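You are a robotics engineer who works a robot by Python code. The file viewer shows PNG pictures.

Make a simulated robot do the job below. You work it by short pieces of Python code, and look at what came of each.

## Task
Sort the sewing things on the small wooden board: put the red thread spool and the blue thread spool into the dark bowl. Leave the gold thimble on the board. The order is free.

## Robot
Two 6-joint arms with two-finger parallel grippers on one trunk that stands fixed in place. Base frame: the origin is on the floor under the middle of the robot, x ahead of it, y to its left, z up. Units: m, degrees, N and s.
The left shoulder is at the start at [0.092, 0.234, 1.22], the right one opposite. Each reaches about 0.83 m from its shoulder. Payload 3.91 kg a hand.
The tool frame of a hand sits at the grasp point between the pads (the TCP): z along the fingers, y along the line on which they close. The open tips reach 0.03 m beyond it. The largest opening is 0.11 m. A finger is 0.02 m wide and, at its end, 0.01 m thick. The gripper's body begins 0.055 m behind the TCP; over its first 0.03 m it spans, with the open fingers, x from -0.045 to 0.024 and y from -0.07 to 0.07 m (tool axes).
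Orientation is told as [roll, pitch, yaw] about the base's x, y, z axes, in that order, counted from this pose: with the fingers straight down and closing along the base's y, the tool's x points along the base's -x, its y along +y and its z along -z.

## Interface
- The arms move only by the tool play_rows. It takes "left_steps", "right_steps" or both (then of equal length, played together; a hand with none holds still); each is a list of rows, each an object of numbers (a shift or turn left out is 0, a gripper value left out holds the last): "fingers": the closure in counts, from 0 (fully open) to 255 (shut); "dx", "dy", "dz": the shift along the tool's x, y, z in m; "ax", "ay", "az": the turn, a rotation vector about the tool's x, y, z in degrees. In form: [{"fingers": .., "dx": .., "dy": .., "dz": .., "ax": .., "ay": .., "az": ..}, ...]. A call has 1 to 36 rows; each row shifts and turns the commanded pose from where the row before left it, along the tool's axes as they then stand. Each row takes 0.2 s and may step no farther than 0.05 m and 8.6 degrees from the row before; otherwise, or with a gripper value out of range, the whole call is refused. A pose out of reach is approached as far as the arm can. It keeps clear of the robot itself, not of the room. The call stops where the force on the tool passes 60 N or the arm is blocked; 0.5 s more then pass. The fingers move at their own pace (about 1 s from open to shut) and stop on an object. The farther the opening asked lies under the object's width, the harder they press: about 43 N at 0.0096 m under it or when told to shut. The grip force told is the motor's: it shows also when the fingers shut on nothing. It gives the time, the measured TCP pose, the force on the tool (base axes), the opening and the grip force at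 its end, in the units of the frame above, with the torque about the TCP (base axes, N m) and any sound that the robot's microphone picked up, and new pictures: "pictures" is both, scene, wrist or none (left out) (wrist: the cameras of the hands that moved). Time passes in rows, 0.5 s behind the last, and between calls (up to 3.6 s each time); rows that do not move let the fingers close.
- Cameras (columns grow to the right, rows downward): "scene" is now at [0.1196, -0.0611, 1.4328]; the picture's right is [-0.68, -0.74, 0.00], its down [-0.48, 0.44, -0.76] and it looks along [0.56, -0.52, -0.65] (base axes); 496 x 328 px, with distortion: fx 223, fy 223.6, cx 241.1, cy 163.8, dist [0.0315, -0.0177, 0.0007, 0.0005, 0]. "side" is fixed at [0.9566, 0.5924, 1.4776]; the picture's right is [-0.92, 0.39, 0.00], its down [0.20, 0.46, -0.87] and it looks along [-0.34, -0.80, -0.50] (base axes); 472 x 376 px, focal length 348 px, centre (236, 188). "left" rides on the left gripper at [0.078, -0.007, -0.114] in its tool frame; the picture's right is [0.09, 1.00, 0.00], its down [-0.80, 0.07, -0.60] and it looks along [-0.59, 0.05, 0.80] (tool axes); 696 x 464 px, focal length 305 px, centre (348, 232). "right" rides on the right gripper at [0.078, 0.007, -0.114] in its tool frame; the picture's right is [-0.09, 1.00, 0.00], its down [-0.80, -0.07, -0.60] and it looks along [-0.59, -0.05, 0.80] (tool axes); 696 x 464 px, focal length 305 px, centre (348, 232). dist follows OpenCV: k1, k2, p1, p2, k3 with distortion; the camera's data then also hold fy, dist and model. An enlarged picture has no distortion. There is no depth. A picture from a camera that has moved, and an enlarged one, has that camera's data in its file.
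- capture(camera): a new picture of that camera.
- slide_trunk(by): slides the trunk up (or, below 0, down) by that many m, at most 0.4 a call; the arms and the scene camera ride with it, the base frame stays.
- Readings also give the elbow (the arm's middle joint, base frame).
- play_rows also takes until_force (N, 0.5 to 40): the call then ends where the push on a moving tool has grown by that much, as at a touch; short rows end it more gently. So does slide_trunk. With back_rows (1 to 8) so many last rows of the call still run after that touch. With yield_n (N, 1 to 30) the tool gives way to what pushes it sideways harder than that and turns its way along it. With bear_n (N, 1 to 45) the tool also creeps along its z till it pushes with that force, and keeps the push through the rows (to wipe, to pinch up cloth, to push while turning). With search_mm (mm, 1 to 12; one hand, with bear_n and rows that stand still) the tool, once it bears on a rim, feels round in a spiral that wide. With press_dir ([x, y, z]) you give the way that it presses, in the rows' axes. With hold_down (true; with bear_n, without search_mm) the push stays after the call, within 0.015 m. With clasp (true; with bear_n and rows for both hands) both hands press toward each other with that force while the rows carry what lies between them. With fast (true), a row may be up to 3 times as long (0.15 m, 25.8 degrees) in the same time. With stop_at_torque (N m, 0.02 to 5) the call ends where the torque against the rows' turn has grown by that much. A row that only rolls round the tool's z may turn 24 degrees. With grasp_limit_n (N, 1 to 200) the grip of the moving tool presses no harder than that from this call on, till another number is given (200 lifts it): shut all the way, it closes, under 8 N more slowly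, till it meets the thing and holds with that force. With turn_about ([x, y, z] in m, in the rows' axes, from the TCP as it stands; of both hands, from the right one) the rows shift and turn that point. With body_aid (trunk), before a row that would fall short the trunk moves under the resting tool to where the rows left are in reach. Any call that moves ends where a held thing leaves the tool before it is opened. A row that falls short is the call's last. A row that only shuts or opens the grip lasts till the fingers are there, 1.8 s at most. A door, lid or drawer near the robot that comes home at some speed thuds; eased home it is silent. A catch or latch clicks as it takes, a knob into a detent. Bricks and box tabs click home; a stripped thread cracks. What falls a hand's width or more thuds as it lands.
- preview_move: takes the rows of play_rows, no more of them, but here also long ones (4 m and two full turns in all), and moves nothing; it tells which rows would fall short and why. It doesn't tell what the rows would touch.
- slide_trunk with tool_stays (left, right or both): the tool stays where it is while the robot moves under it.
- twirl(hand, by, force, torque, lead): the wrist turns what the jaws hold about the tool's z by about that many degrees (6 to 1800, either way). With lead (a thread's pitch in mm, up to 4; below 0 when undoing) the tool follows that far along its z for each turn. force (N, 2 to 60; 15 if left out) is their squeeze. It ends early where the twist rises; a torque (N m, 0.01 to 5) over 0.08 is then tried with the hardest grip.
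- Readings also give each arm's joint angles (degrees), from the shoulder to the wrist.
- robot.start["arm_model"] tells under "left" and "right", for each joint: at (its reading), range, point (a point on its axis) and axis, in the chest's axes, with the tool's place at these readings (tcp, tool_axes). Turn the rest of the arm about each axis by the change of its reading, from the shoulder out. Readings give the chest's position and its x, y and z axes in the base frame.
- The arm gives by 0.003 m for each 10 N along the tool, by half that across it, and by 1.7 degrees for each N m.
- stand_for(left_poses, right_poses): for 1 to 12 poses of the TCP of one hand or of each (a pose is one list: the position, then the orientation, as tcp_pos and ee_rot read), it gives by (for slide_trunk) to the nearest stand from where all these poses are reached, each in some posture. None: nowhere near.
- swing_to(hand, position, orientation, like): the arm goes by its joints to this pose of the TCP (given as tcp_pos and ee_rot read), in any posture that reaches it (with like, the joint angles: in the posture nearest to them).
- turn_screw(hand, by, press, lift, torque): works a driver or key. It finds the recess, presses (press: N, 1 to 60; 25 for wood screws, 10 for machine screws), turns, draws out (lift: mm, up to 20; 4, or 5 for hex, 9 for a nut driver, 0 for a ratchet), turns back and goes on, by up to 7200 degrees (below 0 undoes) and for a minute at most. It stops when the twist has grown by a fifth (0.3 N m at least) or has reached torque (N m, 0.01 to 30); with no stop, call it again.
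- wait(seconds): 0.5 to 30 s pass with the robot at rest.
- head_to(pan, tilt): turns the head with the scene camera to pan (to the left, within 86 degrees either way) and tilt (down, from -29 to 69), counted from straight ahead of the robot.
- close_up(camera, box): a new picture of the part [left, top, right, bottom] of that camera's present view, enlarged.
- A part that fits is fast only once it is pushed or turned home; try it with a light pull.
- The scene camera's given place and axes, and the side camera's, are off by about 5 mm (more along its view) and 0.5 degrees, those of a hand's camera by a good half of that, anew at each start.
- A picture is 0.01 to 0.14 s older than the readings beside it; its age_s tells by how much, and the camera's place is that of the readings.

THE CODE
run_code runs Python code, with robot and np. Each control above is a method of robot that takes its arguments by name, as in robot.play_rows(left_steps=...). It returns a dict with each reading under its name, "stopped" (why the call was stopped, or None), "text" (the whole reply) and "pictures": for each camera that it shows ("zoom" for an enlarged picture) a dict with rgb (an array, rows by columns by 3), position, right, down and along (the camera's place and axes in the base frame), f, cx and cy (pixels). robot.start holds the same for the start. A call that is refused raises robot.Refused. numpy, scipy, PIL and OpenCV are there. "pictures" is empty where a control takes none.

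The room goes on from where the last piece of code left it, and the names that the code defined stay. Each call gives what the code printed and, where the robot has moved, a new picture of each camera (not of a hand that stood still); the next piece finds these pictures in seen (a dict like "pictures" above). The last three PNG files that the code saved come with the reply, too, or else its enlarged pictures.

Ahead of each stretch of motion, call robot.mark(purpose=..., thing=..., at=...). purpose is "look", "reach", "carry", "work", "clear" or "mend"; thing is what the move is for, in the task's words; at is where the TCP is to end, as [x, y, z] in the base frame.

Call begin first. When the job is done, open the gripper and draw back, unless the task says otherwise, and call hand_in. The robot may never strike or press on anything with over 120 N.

Request:
begin()

```text
The code runs in /workdir/runs/start0.
t: 0.0
left_tcp_pos: [0.6398, 0.2331, 0.869]
left_ee_rot: [0.2, 0.0, 0.0]
left_force: [1.0, 0.0, 0.7]
left_ft_torque: [0.0, 0.01, 0.02]
left_opening: 0.1098
left_gripper_force: 0.0
left_joint angles: [45.8, 10.0, 0.0, 62.9, 11.8, -107.5, 6.8]
left_elbow: [0.3578, 0.2644, 0.9904]
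right_tcp_pos: [0.2432, -0.3579, 1.2792]
right_ee_rot: [0.1, 0.2, 0.0]
right_force: [0.2, 1.4, 0.7]
right_ft_torque: [0.01, 0.02, 0.0]
right_opening: 0.1101
right_gripper_force: 0.1
right_joint angles: [53.3, 107.4, 0.0, 129.5, -38.7, 115.0, -122.7]
right_elbow: [0.0913, -0.5643, 1.3346]
trunk travel left (down, up): [-0.71, 0.23]
chest position: [0.004, -0.0016, 1.2134]
chest axes: [[1.0, -0.0002, -0.0036], [0.0002, 1.0, 0.0012], [0.0036, -0.0013, 1.0]]
head pan, tilt: [-42.6, 40.1]
at 0 s; pictures: scene, right, left, side
```

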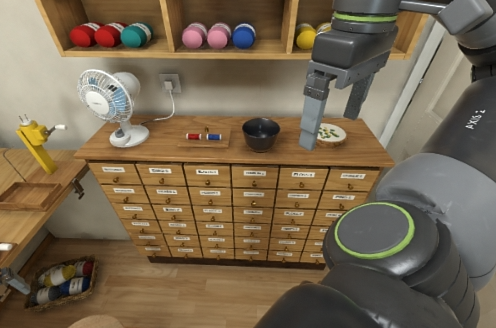

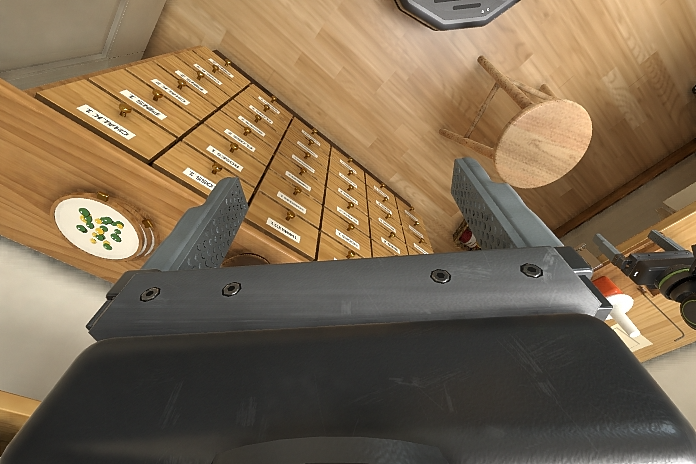

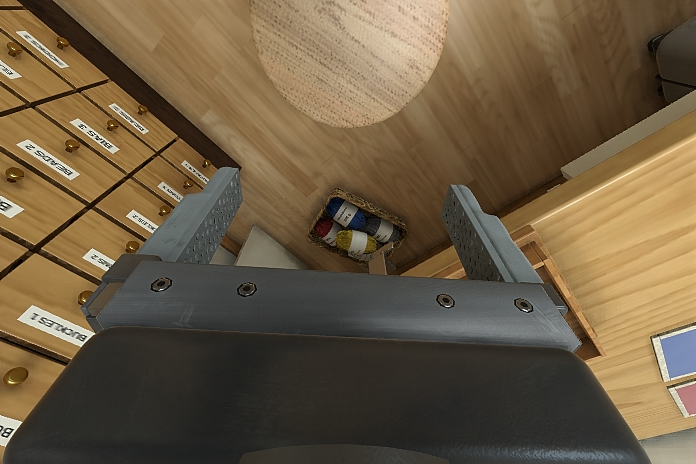

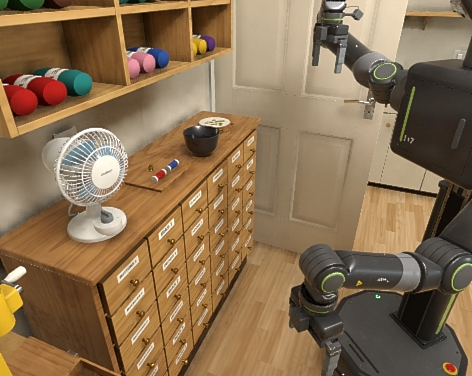

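```python
import json
from PIL import Image
print(robot.start.keys())
print(json.dumps(robot.start['arm_model'],default=str))
for k,v in robot.start['pictures'].items():
    print(k,{a:b for a,b in v.items() if a!='rgb'})
z1=robot.close_up(camera='scene',box=[170,100,290,170])
z2=robot.close_up(camera='side',box=[125,115,235,200])
for n,z in (('z1',z1),('z2',z2)):
    p=z['pictures']['zoom']; print({a:b for a,b in p.items() if a!='rgb'},p['rgb'].shape)
    Image.fromarray(p['rgb']).save(n+'.png')
```

```text
dict_keys(['stopped', 'text', 't', 'left_tcp_pos', 'left_ee_rot', 'left_force', 'left_ft_torque', 'left_opening', 'left_gripper_force', 'left_joint angles', 'left_elbow', 'right_tcp_pos', 'right_ee_rot', 'right_force', 'right_ft_torque', 'right_opening', 'right_gripper_force', 'right_joint angles', 'right_elbow', 'trunk travel left (down, up)', 'chest position', 'chest axes', 'head pan, tilt', 'pictures', 'arm_model'])
{"left": {"at": [45.79, 9.96, 0.0, 62.89, 11.82, -107.46, 6.81], "range": [[-66.0, 170.0], [-23.0, 147.0], [0.0, 0.0], [2.0, 144.0], [-164.0, 164.0], [-115.0, 115.0], [-172.0, 172.0]], "point": [[0.0757, 0.1665, 0.0002], [0.0881, 0.2352, 0.0053], [0.1634, 0.2454, -0.0672], [0.353, 0.2658, -0.2223], [0.4471, 0.2587, -0.2125], [0.6336, 0.2364, -0.1522], [0.6339, 0.2363, -0.2072]], "axis": [[0.0009, -0.9692, -0.2462], [0.6948, -0.1765, 0.6972], [0.0, 0.0, 0.0], [-0.0539, -0.9795, -0.1942], [-0.9453, 0.1127, -0.3061], [-0.1186, -0.9929, 0.0008], [-0.0061, 0.0015, 1.0]], "slides": [false, false, false, false, false, false, false], "tcp": [0.6347, 0.2361, -0.3422], "tool_axes": [[-1.0, 0.0, -0.0061], [0.0001, 1.0, -0.0015], [0.0061, -0.0015, -1.0]]}, "right": {"at": [53.32, 107.44, 0.0, 129.52, -38.72, 115.0, -122.7], "range": [[-66.0, 170.0], [-23.0, 147.0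], [0.0, 0.0], [2.0, 144.0], [-164.0, 164.0], [-115.0, 115.0], [-172.0, 172.0]], "point": [[0.0757, -0.1635, 0.0007], [0.0895, -0.2317, 0.0076], [0.0849, -0.3325, 0.0369], [0.0858, -0.5634, 0.121], [0.1379, -0.5048, 0.1744], [0.2339, -0.3541, 0.2579], [0.2343, -0.3543, 0.2029]], "axis": [[-0.0009, -0.9686, 0.2486], [-0.5945, -0.1994, -0.779], [0.0, 0.0, 0.0], [-0.8028, 0.2009, 0.5613], [0.487, 0.7641, 0.4231], [-0.8415, 0.5402, -0.0069], [0.0061, -0.0033, -1.0]], "slides": [false, false, false, false, false, false, false], "tcp": [0.2351, -0.3547, 0.0679], "tool_axes": [[-1.0, 0.0, -0.0061], [0.0, 1.0, -0.0033], [0.0061, -0.0033, -1.0]]}}
scene {'position': array([ 0.1196, -0.0611,  1.4328]), 'right': array([-0.6769, -0.7361,  0.0015]), 'down': array([-0.4767,  0.4368, -0.7629]), 'along': array([ 0.5609, -0.5171, -0.6465]), 'f': 223.0, 'cx': 241.1, 'cy': 163.8, 'fy': 223.6, 'dist': array([ 0.0315, -0.0177,  0.0007,  0.0005,  0.    ]), 'model': 'radial', 'age_s': 0.027}
right {'position': array([ 0.1662, -0.3516,  1.3924]), 'right': array([ 0.0864,  0.9963, -0.0027]), 'down': array([ 0.802 , -0.0679,  0.5934]), 'along': array([ 0.5911, -0.0535, -0.8049]), 'f': 305.3, 'cx': 348.0, 'cy': 232.0, 'age_s': 0.051}
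left {'position': array([0.5625, 0.2266, 0.9826]), 'right': array([-8.88e-02,  9.96e-01, -8.00e-04]), 'down': array([0.801 , 0.072 , 0.5943]), 'along': array([ 0.592 ,  0.0521, -0.8042]), 'f': 305.3, 'cx': 348.0, 'cy': 232.0, 'age_s': 0.047}
side {'position': array([0.9566, 0.5924, 1.4776]), 'right': array([-0.9198,  0.3924,  0.    ]), 'down': array([ 0.196 ,  0.4593, -0.8664]), 'along': array([-0.34  , -0.7969, -0.4993]), 'f': 347.9, 'cx': 236.0, 'cy': 188.0, 'age_s': 0.031}
{'position': array([ 0.1196, -0.0611,  1.4328]), 'right': array([-0.6769, -0.7361,  0.0015]), 'down': array([-0.4767,  0.4368, -0.7629]), 'along': array([ 0.5609, -0.5171, -0.6465]), 'f': 924.1, 'cx': 293.7, 'cy': 280.8, 'age_s': 0.027} (324, 496, 3)
{'position': array([0.9566, 0.5924, 1.4776]), 'right': array([-0.9198,  0.3924,  0.    ]), 'down': array([ 0.196 ,  0.4593, -0.8664]), 'along': array([-0.34  , -0.7969, -0.4993]), 'f': 1493.0, 'cx': 476.3, 'cy': 318.9, 'age_s': 0.031} (376, 472, 3)
at 0 s; pictures: z1.png, z2.png
```

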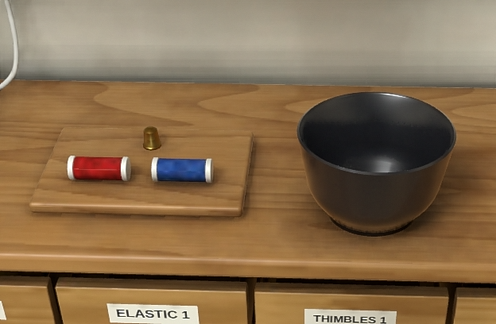

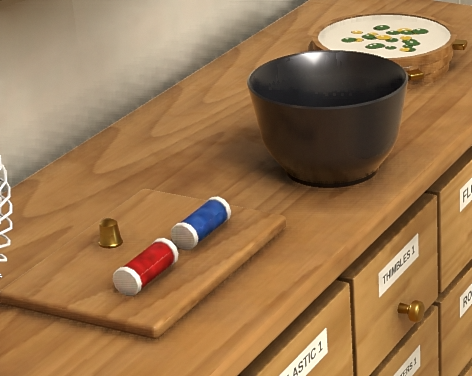

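```python
def ray(p,u,v):
    if 'dist' in p:
        import cv2
        K=np.array([[p['f'],0,p['cx']],[0,p['fy'],p['cy']],[0,0,1]])
        x,y=cv2.undistortPoints(np.array([[[u,v]]],float),K,np.array(p['dist']))[0,0]
    else:
        x,y=(u-p['cx'])/p['f'],(v-p['cy'])/p['f']
    d=x*np.array(p['right'])+y*np.array(p['down'])+np.array(p['along'])
    return np.array(p['position']),d/np.linalg.norm(d)
def tri(*rs):
    A=np.zeros((3,3));b=np.zeros(3)
    for o,d in rs:
        M=np.eye(3)-np.outer(d,d);A+=M;b+=M@o
    X=np.linalg.solve(A,b)
    return X,[round(float(np.linalg.norm(np.cross(X-o,d))),4) for o,d in rs]
def onz(r,z):
    o,d=r;return o+d*(z-o[2])/d[2]
def proj(p,X):
    d=np.array(X)-p['position'];z=d@p['along']
    return np.array([p['cx']+p['f']*(d@p['right'])/z,p['cy']+p['f']*(d@p['down'])/z])
Z1=z1['pictures']['zoom'];Z2=z2['pictures']['zoom']
Z3=robot.close_up(camera='scene',box=[174,118,236,154])['pictures']['zoom']
Z4=robot.close_up(camera='side',box=[136,150,194,196])['pictures']['zoom']
for n,p in (('z3',Z3),('z4',Z4)):
    print({a:b for a,b in p.items() if a!='rgb'},p['rgb'].shape)
    im=Image.fromarray(p['rgb']);im.resize((im.width*2,im.height*2),Image.LANCZOS).save(n+'.png')
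```

```text
{'position': array([ 0.1196, -0.0611,  1.4328]), 'right': array([-0.6769, -0.7361,  0.0015]), 'down': array([-0.4767,  0.4368, -0.7629]), 'along': array([ 0.5609, -0.5171, -0.6465]), 'f': 1790.0, 'cx': 537.2, 'cy': 384.5, 'age_s': 0.027} (324, 496, 3)
{'position': array([0.9566, 0.5924, 1.4776]), 'right': array([-0.9198,  0.3924,  0.    ]), 'down': array([ 0.196 ,  0.4593, -0.8664]), 'along': array([-0.34  , -0.7969, -0.4993]), 'f': 2831.6, 'cx': 813.8, 'cy': 310.1, 'age_s': 0.031} (376, 472, 3)
at 0 s; pictures: z3.png, z4.png
```

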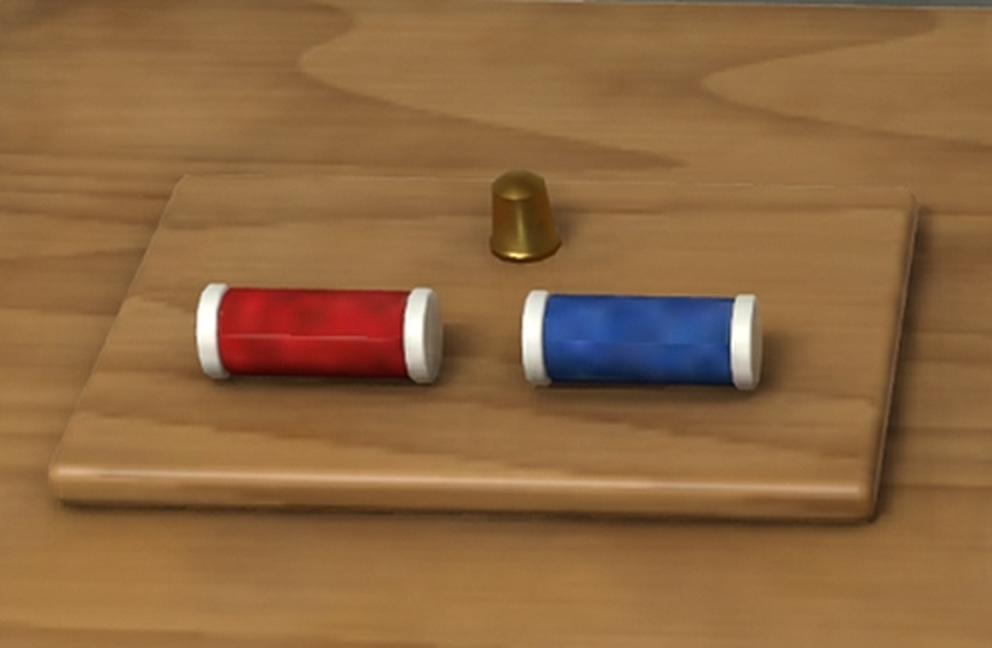

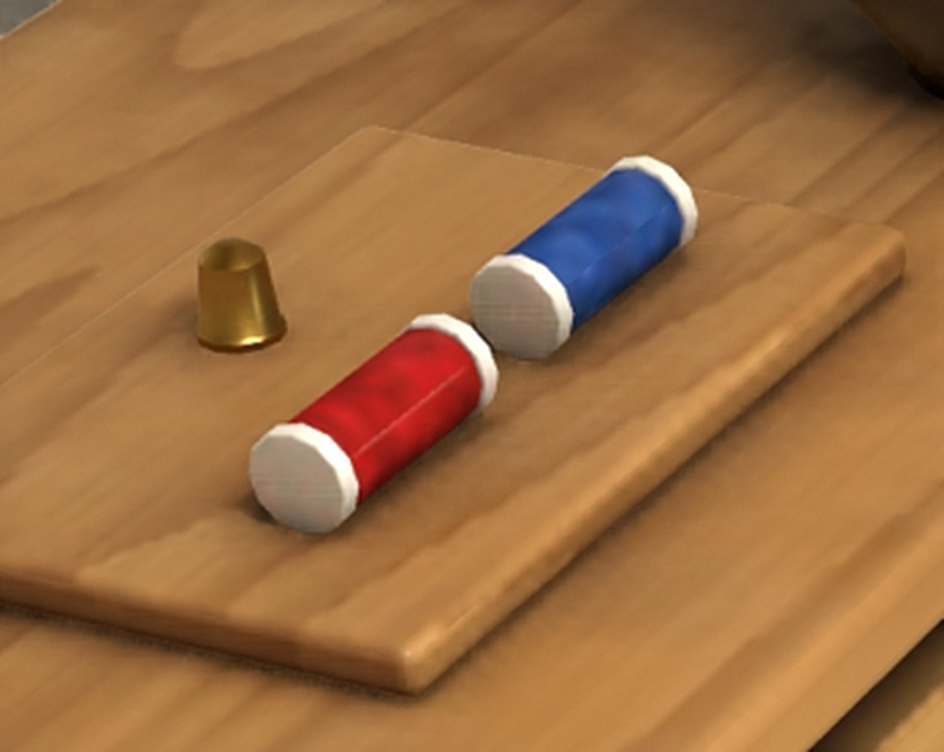

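```python
def T34(a,b): return tri(ray(Z3,a[0]/2,a[1]/2),ray(Z4,b[0]/2,b[1]/2))
pts={'red':((319,333),(374,422)),'blue':((641,340),(584,257)),'redL':((207,331),(299,481)),'blueL':((531,338),(517,310)),
'thimtop':((518,178),(230,245)),'thimbase':((526,246),(242,331)),'bFL':((54,467),(410,657)),'bFR':((870,490),(900,236)),'bBR':((912,190),(370,127)),'bFLlow':((56,503),(414,692)),'bFRlow':((872,521),(904,274))}
P={}
for k,(a,b) in pts.items():
    P[k],e=T34(a,b);print(k,P[k].round(4),e)
print(np.linalg.norm(P['red']-P['blue']),np.degrees(np.arctan2(*(P['red']-P['blue'])[[1,0]])),np.degrees(np.arctan2(*(P['bFL']-P['bFR'])[[1,0]])))
print('dia',94/2/1790*((P['red']-Z3['position'])@Z3['along']),'len',225/2/1790*((P['red']-Z3['position'])@Z3['along']))
Z5=robot.close_up(camera='scene',box=[230,112,292,158])['pictures']['zoom']
Z6=robot.close_up(camera='side',box=[174,116,232,162])['pictures']['zoom']
for n,p in (('z5',Z5),('z6',Z6)):
    im=Image.fromarray(p['rgb']);im.resize((im.width*2,im.height*2),Image.LANCZOS).save(n+'.png')
S0=robot.start['pictures']
im=Image.new('RGB',(1488,984+1128));im.paste(Image.fromarray(S0['scene']['rgb']).resize((1488,984),Image.LANCZOS),(0,0));im.paste(Image.fromarray(S0['side']['rgb']).resize((1416,1128),Image.LANCZOS),(0,984));im.save('both.png')
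```

```text
red [ 0.7935 -0.4286  0.9441] [0.0013, 0.0013]
blue [ 0.7367 -0.4848  0.9445] [0.0011, 0.0011]
redL [ 0.8126 -0.4085  0.9446] [0.0014, 0.0014]
blueL [ 0.7556 -0.4654  0.9446] [0.0012, 0.0012]
thimtop [ 0.8071 -0.4998  0.9537] [0.0016, 0.0016]
thimbase [ 0.807  -0.4998  0.9334] [0.0017, 0.0017]
bFL [ 0.804  -0.3578  0.931 ] [0.0003, 0.0003]
bFR [ 0.6647 -0.4971  0.9307] [0.0005, 0.0005]
bBR [ 0.7602 -0.5924  0.9329] [0.0012, 0.0012]
bFLlow [ 0.8037 -0.3566  0.9226] [0.0015, 0.0015]
bFRlow [ 0.6645 -0.4971  0.9215] [0.0004, 0.0004]
0.0799664263087587 44.67886629400849 45.01915950959586
dia 0.023210579823294344 len 0.055557238938736465
at 0 s; pictures: z5.png, z6.png
```

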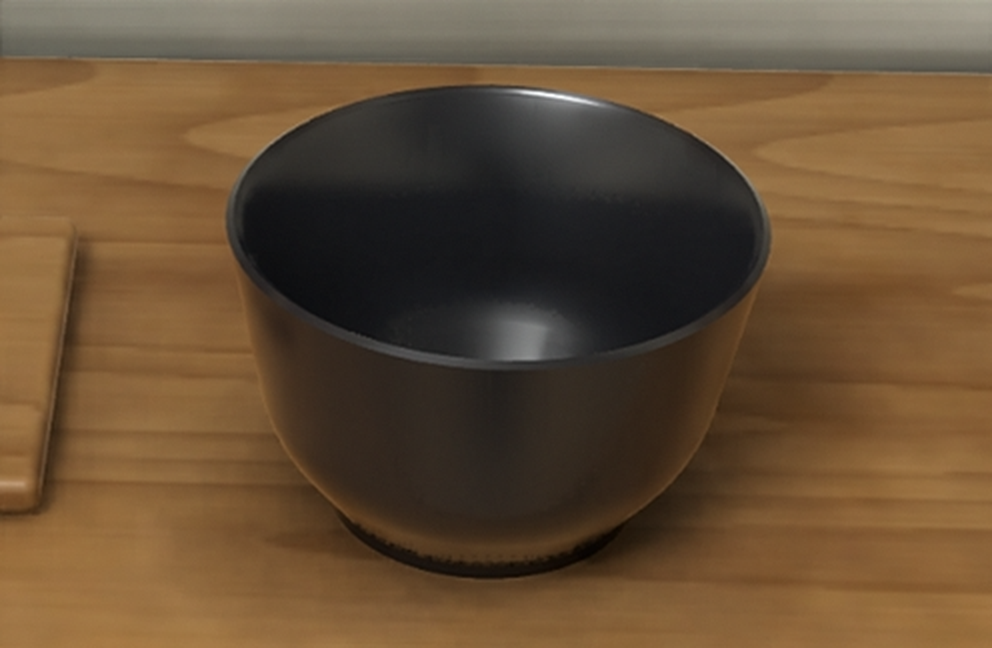

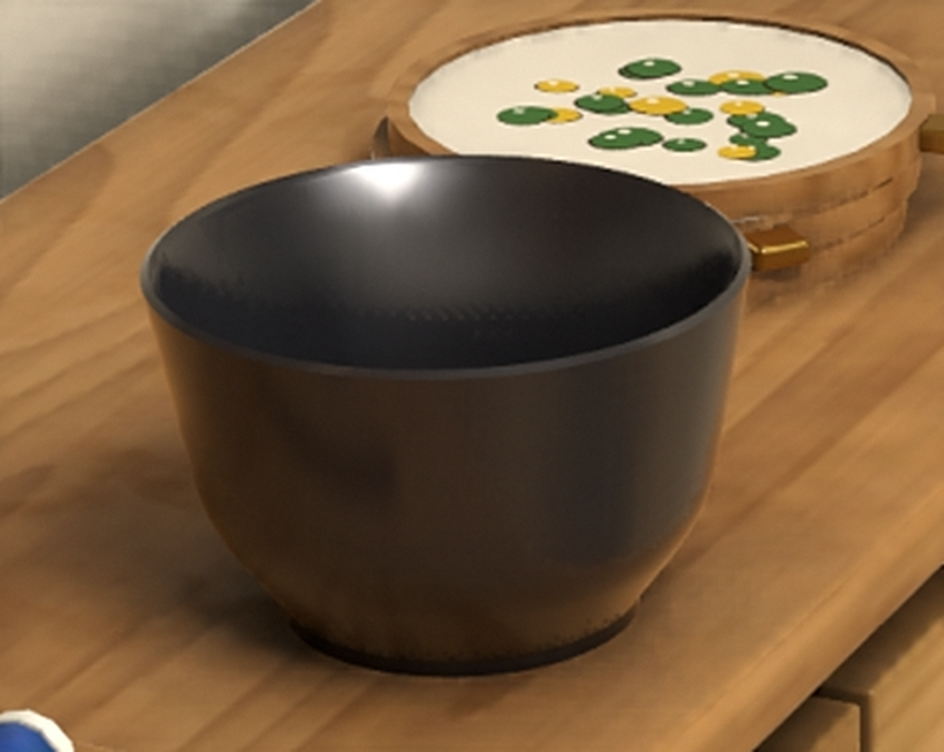

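```python
from scipy.optimize import least_squares
r5=[(227,220),(771,235),(490,85),(500,370),(300,126),(700,138),(300,321),(700,326),(400,358),(600,362)]
r6=[(141,280),(751,258),(460,154),(420,379),(200,210),(680,192),(220,348),(660,342),(300,369),(560,369)]
def res(x):
    o=[]
    for p,rs in ((Z5,r5),(Z6,r6)):
        for u,v in rs:
            X=onz(ray(p,u/2,v/2),x[2]);o.append(np.linalg.norm(X[:2]-x[:2])-x[3])
    return o
s=least_squares(res,[.6,-.6,1.0,.065]);print(s.x,np.round(s.fun,4));bowl=s.x
f5=[(340,520),(400,563),(490,578),(570,565),(622,530)];f6=[(290,625),(350,661),(460,676),(570,659),(637,615)]
def res2(x):
    o=[]
    for p,rs in ((Z5,f5),(Z6,f6)):
        for u,v in rs:
            X=onz(ray(p,u/2,v/2),0.921);o.append(np.linalg.norm(X[:2]-x[:2])-x[2])
    return o
s=least_squares(res2,[bowl[0],bowl[1],.035]);print(s.x,np.round(s.fun,4))
U=np.array([1,1,0])/2**.5; N=np.array([1,-1,0])/2**.5
def cab(X): return np.round([X@U,X@N,X[2]],4)
for k in P: print(k,cab(P[k]))
print('bowl',cab(bowl[:3]))
sc,sd=S0['scene'],S0['side']
for n,a,b in (('shelfFL',(63,56),(12,137)),('shelfFR',(410,58),(232,52)),('cabFL',(74,155),(88,281)),('cabFR',(394,163),(262,119)),('fanhub',(97,102),(106,173)),('fantop',(95,69),(95,128))):
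    X,e=tri(ray(sc,*a),ray(sd,*b));print(n,X.round(3),cab(X),e)
im=Image.new('RGB',(1488,984));im.paste(Image.fromarray(S0['scene']['rgb']).resize((1488,984),Image.LANCZOS),(0,0));im.save('a.png')
Image.fromarray(S0['side']['rgb']).resize((1180,940),Image.LANCZOS).save('b.png')
```

```text
[ 0.58999466 -0.59357415  1.00788101  0.0702937 ] [-0.0005 -0.0005 -0.0015  0.0009 -0.0022 -0.0008  0.0015 -0.0011  0.0013
  0.0001  0.0008 -0.0016  0.0035 -0.0001  0.0015 -0.0014 -0.     -0.0005
 -0.      0.0004]
[ 0.59009895 -0.59597931  0.04139919] [ 0.002   0.0017  0.0003 -0.0001 -0.0002  0.001  -0.0015 -0.0018 -0.0011
 -0.0002]
red [0.2581 0.8642 0.9441]
blue [0.1781 0.8637 0.9445]
redL [0.2857 0.8634 0.9446]
blueL [0.2052 0.8634 0.9446]
thimtop [0.2173 0.9241 0.9537]
thimbase [0.2172 0.9241 0.9334]
bFL [0.3155 0.8215 0.931 ]
bFR [0.1185 0.8216 0.9307]
bBR [0.1187 0.9564 0.9329]
bFLlow [0.3161 0.8204 0.9226]
bFRlow [0.1184 0.8214 0.9215]
bowl [-0.0025  0.8369  1.0079]
shelfFL [ 1.109 -0.17   1.222] [0.6642 0.904  1.2219] [0.0016, 0.0016]
shelfFR [ 0.316 -0.957  1.226] [-0.4536  0.9     1.2265] [0.0025, 0.0025]
cabFL [ 1.035 -0.053  0.913] [0.6943 0.7696 0.9128] [0.0031, 0.0031]
cabFR [ 0.201 -0.86   0.926] [-0.4663  0.7501  0.9258] [0.0022, 0.0022]
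fanhub [ 0.953 -0.183  1.107] [0.5442 0.8037 1.1068] [0.0011, 0.0011]
fantop [ 0.956 -0.217  1.204] [0.5227 0.8291 1.2044] [0.0003, 0.0003]
at 0 s; pictures: a.png, b.png
```

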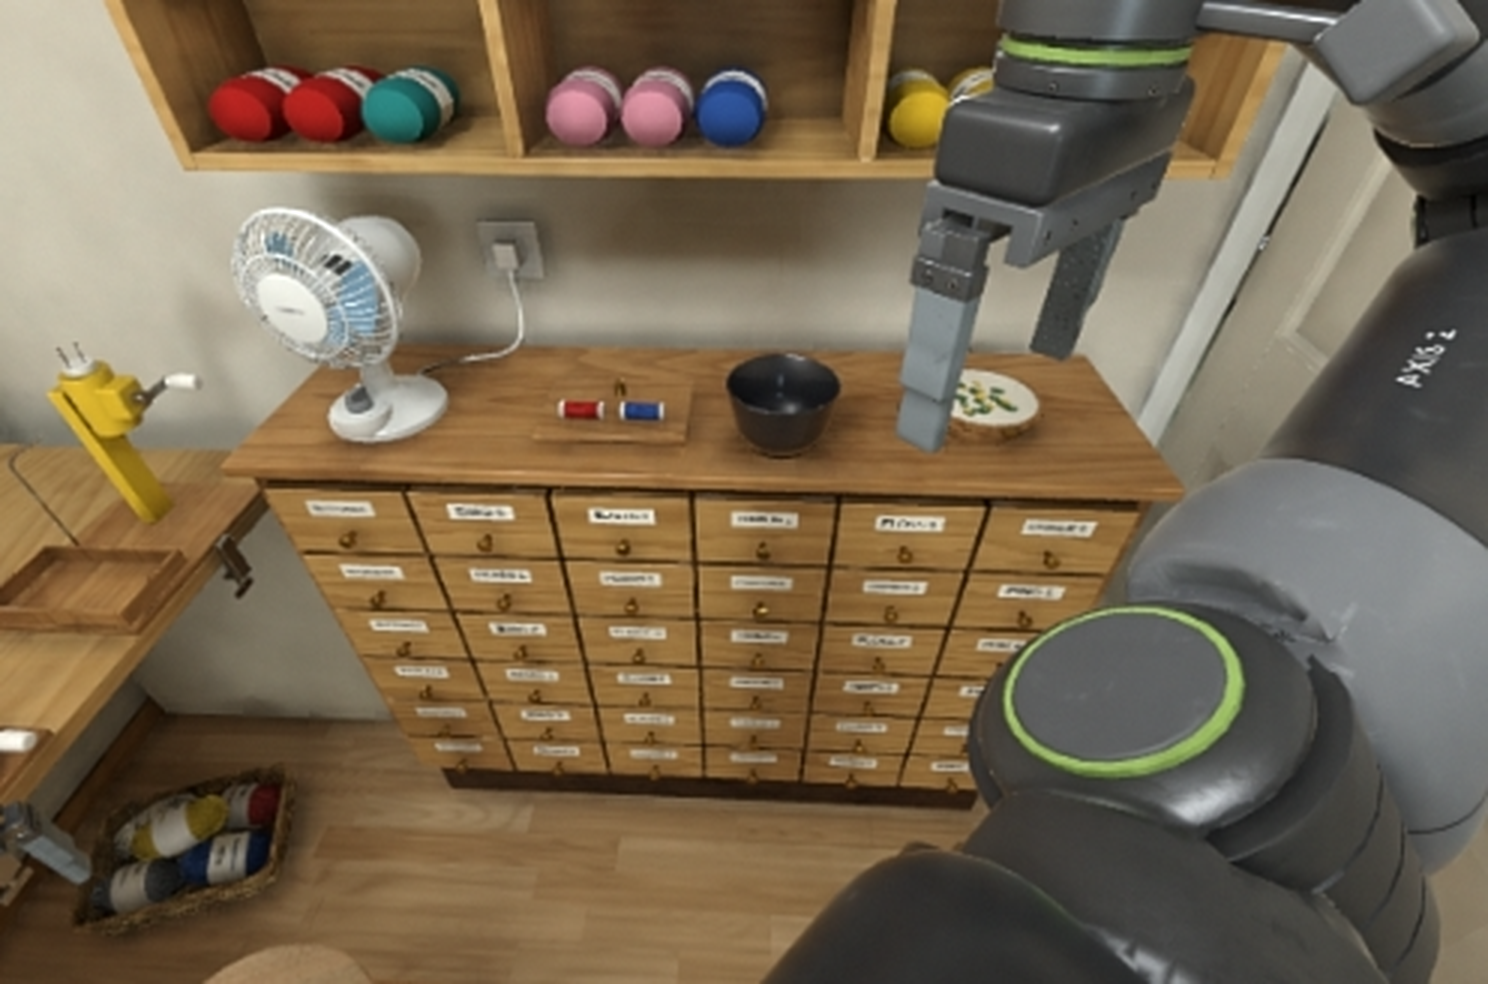

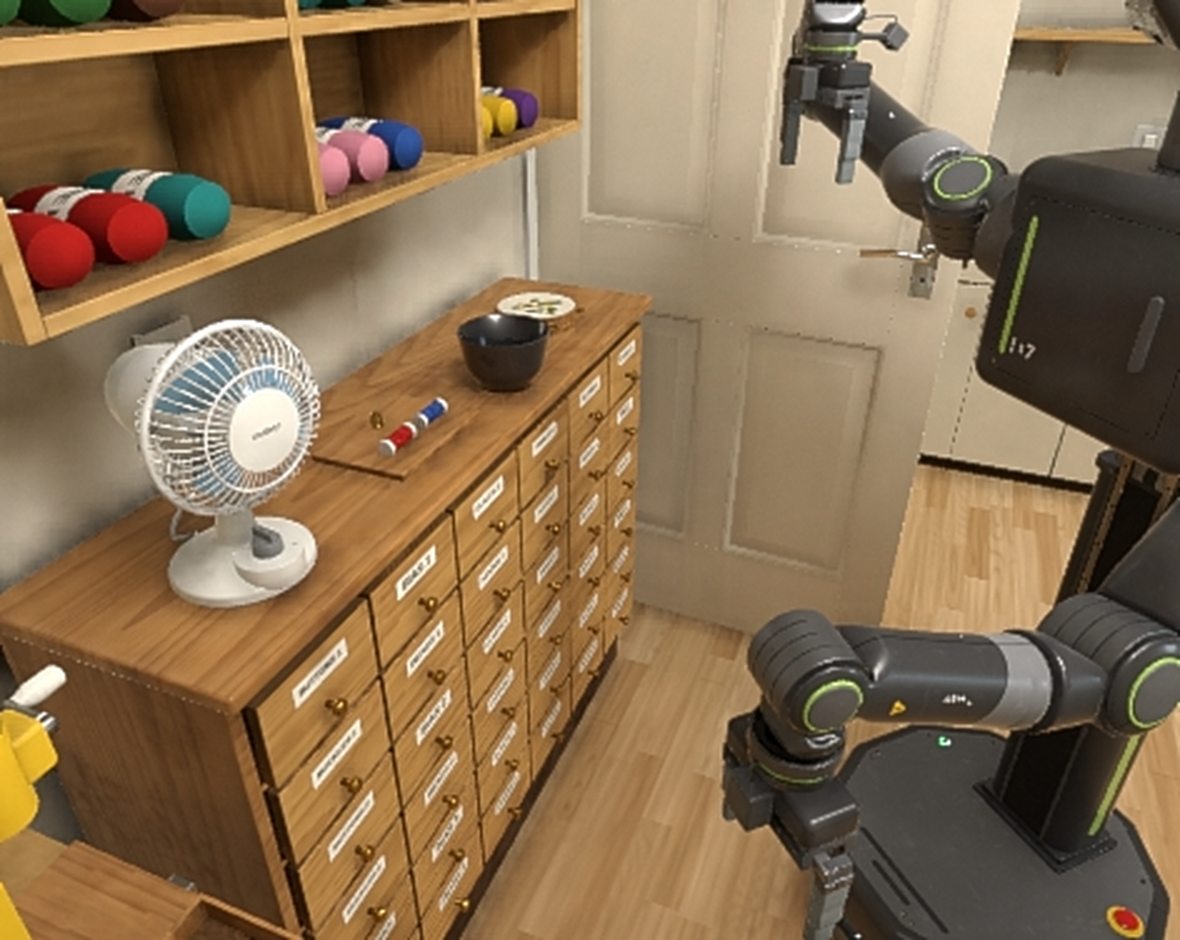

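```python
from scipy.spatial.transform import Rotation as Rot, Slerp
R0=np.diag([-1.,1,-1]);ZZ=np.array([0,0,1.])
def R_of(e): return Rot.from_euler('xyz',e,degrees=True).as_matrix()@R0
def e_of(R): return Rot.from_matrix(R@R0).as_euler('xyz',degrees=True)
def W(u,n,z): return u*U+n*N+z*ZZ
def Rt(th,dyaw=0):
    t=np.radians(th);z=N*np.sin(t)-ZZ*np.cos(t);y=U;x=np.cross(y,z)
    return Rot.from_euler('z',dyaw,degrees=True).as_matrix()@np.column_stack([x,y,z])
def rows_from(p,R,path):
    rows=[]
    for q,Q,f in path:
        d=R.T@(q-p);a=Rot.from_matrix(R.T@Q).as_rotvec(degrees=True)
        r=dict(dx=d[0],dy=d[1],dz=d[2],ax=a[0],ay=a[1],az=a[2]);r={k:float(v) for k,v in r.items()}
        if f is not None:r['fingers']=int(round(f))
        rows.append(r);p,R=q,Q
    return rows
st=robot.start
p0=np.array(st['right_tcp_pos']);Rs=R_of(st['right_ee_rot'])
for nm in ('red','blue'):
    for th in (0,20,25,30,35,40,45,50):
        R=Rt(th);g=P[nm]-R[:,2]*0.023-R[:,0]*0.002
        r=robot.stand_for(right_poses=[[float(x) for x in list(g)+list(e_of(R))]])
        pv=robot.preview_move(right_steps=rows_from(p0,Rs,[(g+W(0,-.06,.08),R,None),(g,R,None)]))
        print(nm,th,r['text'][:100].replace('\n',' '),'|',pv['text'][:300].replace('\n',' '))
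za=robot.close_up(camera='side',box=[295,0,385,80])['pictures']['zoom']
zb=robot.close_up(camera='side',box=[270,235,400,376])['pictures']['zoom']
for n,p in (('za',za),('zb',zb)):
    im=Image.fromarray(p['rgb']);im.resize((im.width*2,im.height*2),Image.LANCZOS).save(n+'.png')
```

```text
red 0 by: None | right hand would fall short: row 1, 2 (row 1: joint 2 at its end (1 is at the shoulder); short by 0.421 m and 34.0 degrees; no clear posture reaches the last pose from here; with body_aid the robot looks for a place from which the rows are in reach)
red 20 by: None | right hand would fall short: row 1, 2 (row 1: joint 2 at its end (1 is at the shoulder); short by 0.41 m and 36.0 degrees; no clear posture reaches the last pose from here; it does with the tool turned by [-1.0, -29.0, 7.0] degrees about the base axes; with body_aid the robot looks for a place from 
red 25 by: None | right hand would fall short: row 1, 2 (row 1: joint 2 at its end (1 is at the shoulder); short by 0.405 m and 37.0 degrees; no clear posture reaches the last pose from here; it does with the tool turned by [-1.0, -29.0, 9.0] degrees about the base axes; with body_aid the robot looks for a place from
red 30 by: None | right hand would fall short: row 1, 2 (row 1: joint 2 at its end (1 is at the shoulder); short by 0.404 m and 39.0 degrees; another posture of the arm reaches the last pose; with body_aid the robot looks for a place from which the rows are in reach)
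red 35 by: None | right hand would fall short: row 1, 2 (row 1: joint 2 at its end (1 is at the shoulder); short by 0.402 m and 41.0 degrees; another posture of the arm reaches the last pose; with body_aid the robot looks for a place from which the rows are in reach)
red 40 by: None | right hand would fall short: row 1, 2 (row 1: joint 2 at its end (1 is at the shoulder); short by 0.4 m and 43.0 degrees; another posture of the arm reaches the last pose; with body_aid the robot looks for a place from which the rows are in reach)
red 45 by: -0.1 | right hand would fall short: row 1, 2 (row 1: joint 2 at its end (1 is at the shoulder); short by 0.397 m and 45.0 degrees; another posture of the arm reaches the last pose; with body_aid the robot looks for a place from which the rows are in reach)
red 50 by: -0.1 | right hand would fall short: row 1, 2 (row 1: joint 2 at its end (1 is at the shoulder); short by 0.391 m and 47.0 degrees; another posture of the arm reaches the last pose; with body_aid the robot looks for a place from which the rows are in reach)
blue 0 by: None | right hand would fall short: row 1, 2 (row 1: joint 2 at its end (1 is at the shoulder); short by 0.34 m and 30.0 degrees; no clear posture reaches the last pose from here; with body_aid the robot looks for a place from which the rows are in reach)
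blue 20 by: None | right hand would fall short: row 1, 2 (row 1: joint 2 at its end (1 is at the shoulder); short by 0.322 m and 31.0 degrees; another posture of the arm reaches the last pose; with body_aid the robot looks for a place from which the rows are in reach)
blue 25 by: None | right hand would fall short: row 1, 2 (row 1: joint 2 at its end (1 is at the shoulder); short by 0.317 m and 32.0 degrees; another posture of the arm reaches the last pose; with body_aid the robot looks for a place from which the rows are in reach)
blue 30 by: -0.1 | right hand would fall short: row 1, 2 (row 1: joint 2 at its end (1 is at the shoulder); short by 0.312 m and 33.0 degrees; another posture of the arm reaches the last pose; with body_aid the robot looks for a place from which the rows are in reach)
blue 35 by: -0.1 | right hand would fall short: row 1, 2 (row 1: joint 2 at its end (1 is at the shoulder); short by 0.309 m and 35.0 degrees; another posture of the arm reaches the last pose; with body_aid the robot looks for a place from which the rows are in reach)
blue 40 by: -0.1 | right hand would fall short: row 1, 2 (row 1: joint 2 at its end (1 is at the shoulder); short by 0.305 m and 36.0 degrees; another posture of the arm reaches the last pose; with body_aid the robot looks for a place from which the rows are in reach)
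blue 45 by: -0.1 | right hand would fall short: row 1, 2 (row 1: joint 2 at its end (1 is at the shoulder); short by 0.299 m and 37.0 degrees; another posture of the arm reaches the last pose; with body_aid the robot looks for a place from which the rows are in reach)
blue 50 by: -0.1 | right hand would fall short: row 1, 2 (row 1: joint 2 at its end (1 is at the shoulder); short by 0.298 m and 39.0 degrees; another posture of the arm reaches the last pose; with body_aid the robot looks for a place from which the rows are in reach)
at 0 s; pictures: scene, side, za.png, zb.png
```

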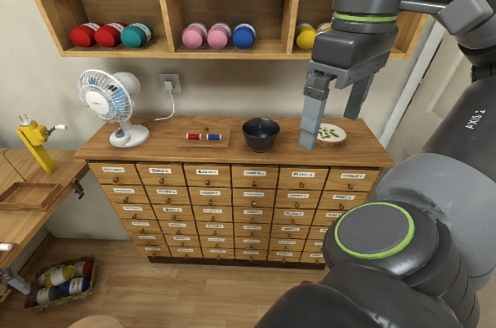

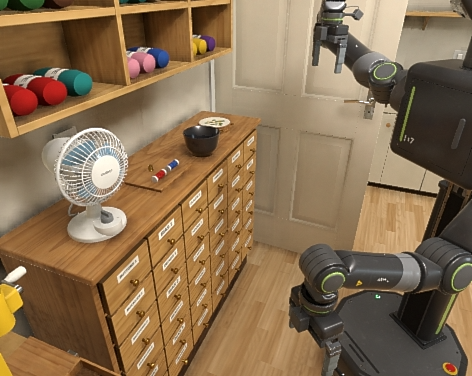

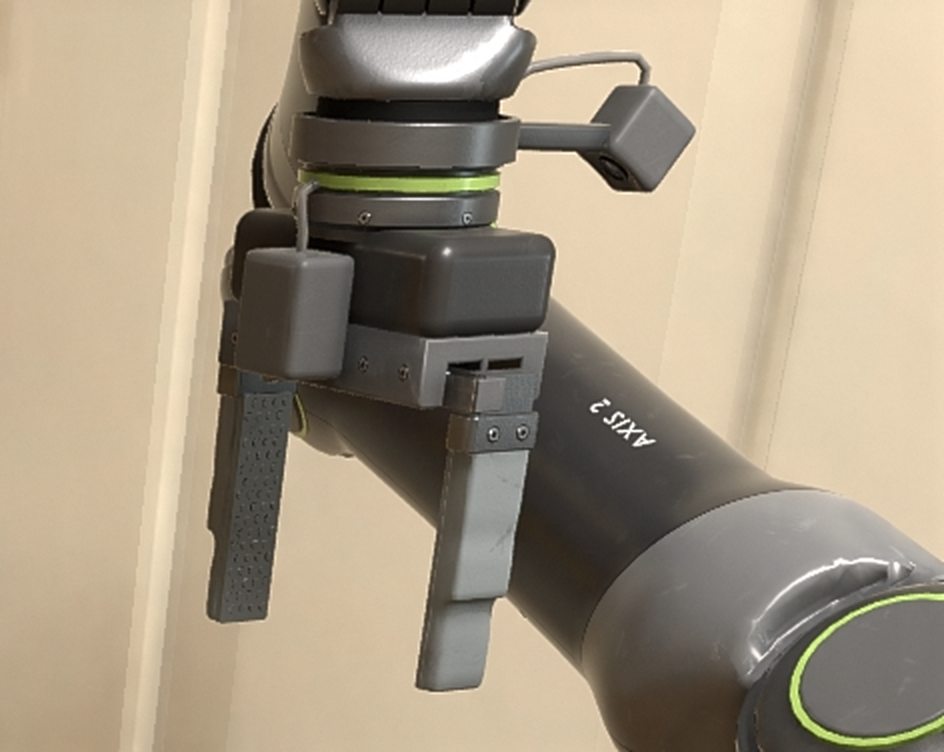

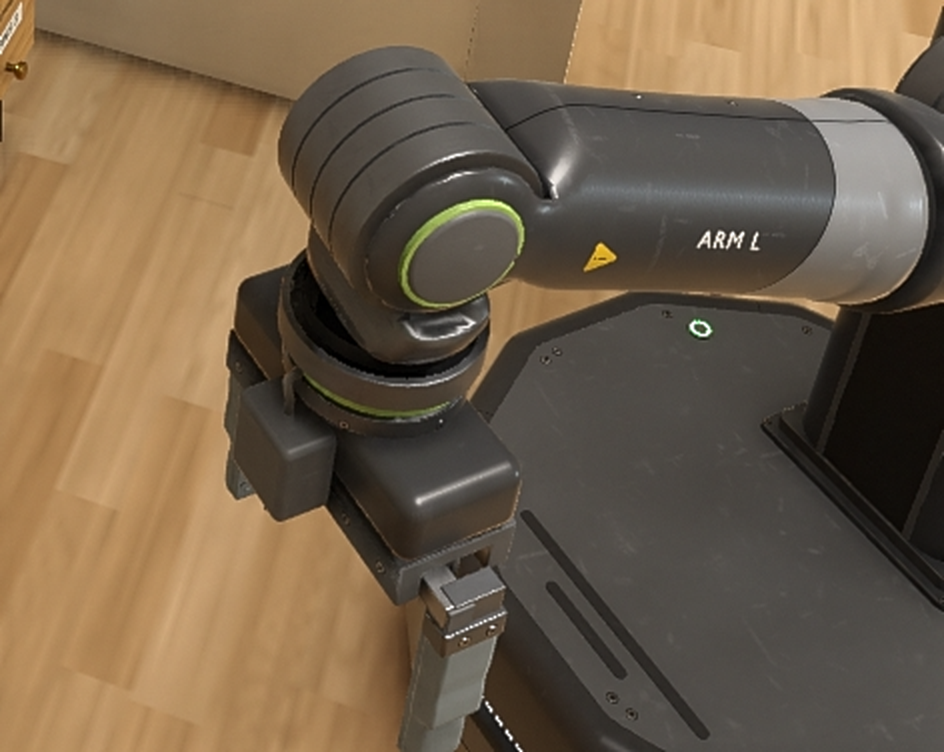

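```python
AM=st['arm_model']['right'];q0=np.array(AM['at']);rng=np.array(AM['range'])
CP=np.array(st['chest position']);CA=np.array(st['chest axes']).T
def fk(q,dz=0,full=False):
    R=np.eye(3);t=np.zeros(3);ps=[]
    for i in range(7):
        p=np.array(AM['point'][i]);ps.append(R@p+t)
        a=np.array(AM['axis'][i])
        if np.linalg.norm(a)<.5: continue
        Ri=Rot.from_rotvec(a/np.linalg.norm(a)*np.radians(q[i]-q0[i])).as_matrix()
        t=t+R@(p-Ri@p);R=R@Ri
    p=CA@(R@np.array(AM['tcp'])+t)+CP+dz*ZZ;Rr=CA@R@np.array(AM['tool_axes']).T
    if full: return p,Rr,[CA@x+CP+dz*ZZ for x in ps]
    return p,Rr
print(fk(q0))
idx=[0,1,3,4,5,6]
def ik(p,R,qi,dz=0):
    def f(x):
        q=np.zeros(7);q[idx]=x;a,B=fk(q,dz)
        return np.r_[(a-p),0.2*Rot.from_matrix(B@R.T).as_rotvec()]
    s=least_squares(f,np.clip(np.array(qi)[idx],rng[idx,0]+.01,rng[idx,1]-.01),bounds=(rng[idx,0],rng[idx,1]),x_scale=50,max_nfev=60)
    q=np.zeros(7);q[idx]=s.x;return q,np.linalg.norm(s.fun)
rs=np.random.RandomState(0)
def allik(p,R,dz=0,n=20):
    out=[]
    for i in range(n):
        q,e=ik(p,R,rs.uniform(rng[:,0],rng[:,1]),dz)
        if e<1e-3 and not any(np.abs(q-o).max()<3 for o in out): out.append(q)
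    return out
for nm,c,ths in (('red',P['red'],(35,40,45)),('blue',P['blue'],(30,40)),('bowl',W(-.003,.838,.95),(10,20))):
    for th in ths:
        R=Rt(th);g=c-R[:,2]*0.023
        for q in allik(g,R,n=12):
            _,_,ps=fk(q,full=True);print(nm,th,q.round(0),'elbow',cab(ps[3]),'wrist',cab(ps[5]))
```

```text
(array([ 0.2392735 , -0.35643529,  1.280028  ]), array([[-1.00002196e+00,  1.88120000e-04,  2.49934000e-03],
       [ 2.07930000e-04,  1.00000429e+00, -2.00122000e-03],
       [-2.50000000e-03, -2.10000000e-03, -1.00002592e+00]]))
red 35 [ 65.  22.   0.  28.  -6. -69.  43.] elbow [0.0778 0.5141 1.1109] wrist [0.258  0.7421 1.1186]
red 40 [ 61.  21.   0.  36. -10. -69.  45.] elbow [0.0699 0.5069 1.0843] wrist [0.258  0.7273 1.1073]
red 45 [ 57.  20.   0.  42. -14. -67.  47.] elbow [0.0642 0.4992 1.0639] wrist [0.258  0.7136 1.0948]
blue 30 [ 54.  30.   0.  48.   6. -81.  37.] elbow [0.0087 0.5287 1.0694] wrist [0.178  0.7573 1.129 ]
blue 40 [ 48.  28.   0.  58.  -2. -78.  41.] elbow [-0.0043  0.5127  1.0344] wrist [0.178  0.7269 1.1077]
bowl 10 [  43.   51.    0.   57.   36. -100.   28.] elbow [-0.1301  0.5516  1.0817] wrist [-0.0031  0.8011  1.1598]
bowl 20 [  35.   51.    0.   70. -146.   95. -145.] elbow [-0.1587  0.5371  1.0593] wrist [-0.003   0.7651  1.1501]
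bowl 20 [ 35.  51.   0.  70.  34. -95.  35.] elbow [-0.1587  0.5371  1.0594] wrist [-0.0031  0.7652  1.1502]
at 0 s; pictures: none, as the robot has not moved
```

```python
Rb=Rt(35)
gb=P['blue']-Rb[:,2]*0.023
pre=gb-Rb[:,2]*0.08
qpre,e=ik(pre,Rb,[48,28,0,58,-2,-78,41]);print(qpre.round(1),e,cab(pre))
for s in np.linspace(0,1,16):
    q=q0+(qpre-q0)*s;p,R,ps=fk(q,full=True)
    d=(pre-p0)/np.linalg.norm(pre-p0)
    print(round(s,2),'tip',cab(p+R[:,2]*.03).round(2),'wrist',cab(ps[5]).round(2),'elb',cab(ps[3]).round(2),'off',np.linalg.norm(np.cross(p-p0,d)).round(2))
```

```text
[ 49.6  29.4   0.   71.9   2.8 -96.7  39.7] 3.8160766200658714e-10 [0.1781 0.8047 1.0289]
0.0 tip [-0.08  0.42  1.25] wrist [-0.08  0.42  1.47] elb [-0.34  0.46  1.33] off 0.0
0.07 tip [-0.02  0.41  1.27] wrist [-0.08  0.45  1.47] elb [-0.32  0.48  1.32] off 0.06
0.13 tip [0.04 0.39 1.3 ] wrist [-0.08  0.47  1.47] elb [-0.31  0.5   1.3 ] off 0.12
0.2 tip [0.09 0.39 1.36] wrist [-0.07  0.5   1.47] elb [-0.29  0.52  1.28] off 0.17
0.27 tip [0.12 0.41 1.42] wrist [-0.06  0.53  1.46] elb [-0.27  0.54  1.26] off 0.23
0.33 tip [0.14 0.44 1.48] wrist [-0.05  0.56  1.45] elb [-0.25  0.55  1.23] off 0.28
0.4 tip [0.14 0.5  1.53] wrist [-0.04  0.59  1.43] elb [-0.23  0.56  1.21] off 0.32
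0.47 tip [0.14 0.58 1.56] wrist [-0.02  0.61  1.42] elb [-0.2   0.56  1.19] off 0.35
0.53 tip [0.13 0.66 1.56] wrist [-0.01  0.63  1.39] elb [-0.18  0.57  1.17] off 0.38
0.6 tip [0.13 0.75 1.54] wrist [0.01 0.65 1.37] elb [-0.15  0.57  1.15] off 0.38
0.67 tip [0.13 0.82 1.48] wrist [0.04 0.67 1.34] elb [-0.13  0.57  1.13] off 0.36
0.73 tip [0.13 0.88 1.4 ] wrist [0.06 0.69 1.32] elb [-0.1   0.56  1.11] off 0.32
0.8 tip [0.14 0.91 1.3 ] wrist [0.09 0.7  1.28] elb [-0.08  0.56  1.09] off 0.26
0.87 tip [0.15 0.91 1.19] wrist [0.12 0.7  1.25] elb [-0.06  0.55  1.08] off 0.18
0.93 tip [0.17 0.88 1.09] wrist [0.15 0.7  1.22] elb [-0.03  0.53  1.06] off 0.09
1.0 tip [0.18 0.82 1.  ] wrist [0.18 0.7  1.18] elb [-0.01  0.52  1.04] off 0.0
at 0 s; pictures: none, as the robot has not moved
```

```python
import time
PT=np.array(AM['point']);AX=np.array([np.array(a)/max(np.linalg.norm(a),1e-9) for a in AM['axis']])
def fkv(Q):
    n=len(Q);R=np.tile(np.eye(3),(n,1,1));t=np.zeros((n,3));ps=[]
    for i in range(7):
        ps.append(R@PT[i]+t)
        if i==2: continue
        Ri=Rot.from_rotvec(np.outer(np.radians(Q[:,i]-q0[i]),AX[i])).as_matrix()
        t=t+np.einsum('nij,nj->ni',R,PT[i]-Ri@PT[i]);R=R@Ri
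    return (R@np.array(AM['tcp'])+t)@CA.T+CP, CA@R@np.array(AM['tool_axes']).T,[x@CA.T+CP for x in ps]
from math import comb
ss=np.linspace(0,1,41);B=np.array([[comb(5,k)*s**k*(1-s)**(5-k) for k in range(6)] for s in ss])
def mk(x,B=B):
    C=np.zeros((6,7));C[0]=q0;C[5]=qpre;C[1:5][:,idx]=x.reshape(4,6);return B@C
def cost(x):
    Q=mk(x);p,R,ps=fkv(Q);tip=p+R[:,:,2]*.03
    dr=Rot.from_matrix(np.einsum('nji,njk->nik',R[:-1],R[1:])).as_rotvec()
    sh=np.hypot(np.maximum(.9-tip@N,0),np.maximum(1.21-tip[:,2],0))
    return np.r_[np.diff(p,axis=0).ravel(),0.15*dr.ravel(),0.08*np.radians(np.diff(Q,axis=0)).ravel(),np.maximum(0.17-sh,0),np.maximum(1.0+np.clip(.82-tip@N,0,.06)-tip[:,2],0)]
x0=np.array([(q0+(qpre-q0)*k/5)[idx] for k in range(1,5)]).ravel()
so=least_squares(cost,x0,bounds=(np.tile(rng[idx,0]+3,4),np.tile(rng[idx,1]-3,4)),x_scale=50,max_nfev=100)
Q=mk(so.x);p,R,ps=fkv(Q)
for i in range(0,41,3): print(Q[i].round(0),cab(p[i]).round(2),'z',cab(R[i][:,2]).round(2),'wr',cab(ps[5][i]).round(2),'el',ps[3][i].round(2),np.linalg.norm(np.cross(p[i]-p0,d)).round(2))
print(np.linalg.norm(np.diff(p,axis=0),axis=1).sum(),np.linalg.norm(pre-p0),np.degrees(Rot.from_matrix(np.einsum('nji,njk->nik',R[:-1],R[1:])).magnitude()).sum())
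```

```text
[  53.  107.    0.  130.  -39.  115. -123.] [-0.08  0.42  1.28] z [ 0.  0. -1.] wr [-0.08  0.42  1.47] el [ 0.09 -0.57  1.33] 0.0
[  41.   99.    0.  119.  -34.  113. -108.] [-0.06  0.44  1.26] z [ 0.04 -0.38 -0.92] wr [-0.06  0.51  1.44] el [ 0.13 -0.57  1.29] 0.01
[ 31.  90.   0. 110. -28. 110. -95.] [-0.03  0.47  1.24] z [ 0.16 -0.69 -0.7 ] wr [-0.06  0.6   1.38] el [ 0.15 -0.58  1.24] 0.02
[ 24.  82.   0. 101. -22. 104. -83.] [-0.    0.49  1.22] z [ 0.33 -0.86 -0.39] wr [-0.07  0.66  1.3 ] el [ 0.16 -0.58  1.18] 0.03
[ 17.  74.   0.  96. -15.  95. -71.] [0.02 0.52 1.21] z [ 0.51 -0.86 -0.05] wr [-0.07  0.68  1.22] el [ 0.16 -0.57  1.13] 0.03
[ 12.  67.   0.  94. -10.  82. -59.] [0.05 0.55 1.19] z [ 0.67 -0.71  0.24] wr [-0.08  0.69  1.14] el [ 0.15 -0.55  1.09] 0.04
[  8.  61.   0.  94.  -5.  66. -47.] [0.08 0.59 1.17] z [ 0.79 -0.44  0.43] wr [-0.07  0.67  1.09] el [ 0.14 -0.54  1.05] 0.04
[  6.  55.   0.  98.  -2.  47. -36.] [0.1  0.62 1.15] z [ 0.86 -0.12  0.5 ] wr [-0.06  0.65  1.06] el [ 0.13 -0.52  1.02] 0.04
[  6.  50.   0. 102.  -0.  24. -25.] [0.13 0.66 1.13] z [0.87 0.21 0.45] wr [-0.04  0.62  1.04] el [ 0.13 -0.5   0.99] 0.04
[  8.  44.   0. 106.  -0.  -1. -13.] [0.15 0.69 1.11] z [0.81 0.5  0.31] wr [-0.01  0.6   1.05] el [ 0.14 -0.48  0.97] 0.04
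[ 13.  39.   0. 108.  -1. -26.  -1.] [0.16 0.73 1.09] z [0.67 0.74 0.11] wr [0.03 0.59 1.07] el [ 0.18 -0.45  0.96] 0.03
[ 21.  35.   0. 105.  -2. -52.  11.] [0.16 0.76 1.07] z [ 0.47  0.87 -0.15] wr [0.07 0.59 1.1 ] el [ 0.22 -0.43  0.96] 0.02
[ 32.  31.   0.  97.  -2. -75.  23.] [0.17 0.78 1.05] z [ 0.26  0.85 -0.45] wr [0.12 0.62 1.14] el [ 0.28 -0.4   0.98] 0.01
[ 45.  29.   0.  80.   1. -92.  35.] [0.18 0.8  1.03] z [ 0.06  0.67 -0.74] wr [0.17 0.67 1.17] el [ 0.35 -0.38  1.02] 0.0
0.5394092141042038 0.5233956249292085 356.9714509227088
at 0 s; pictures: none, as the robot has not moved
```

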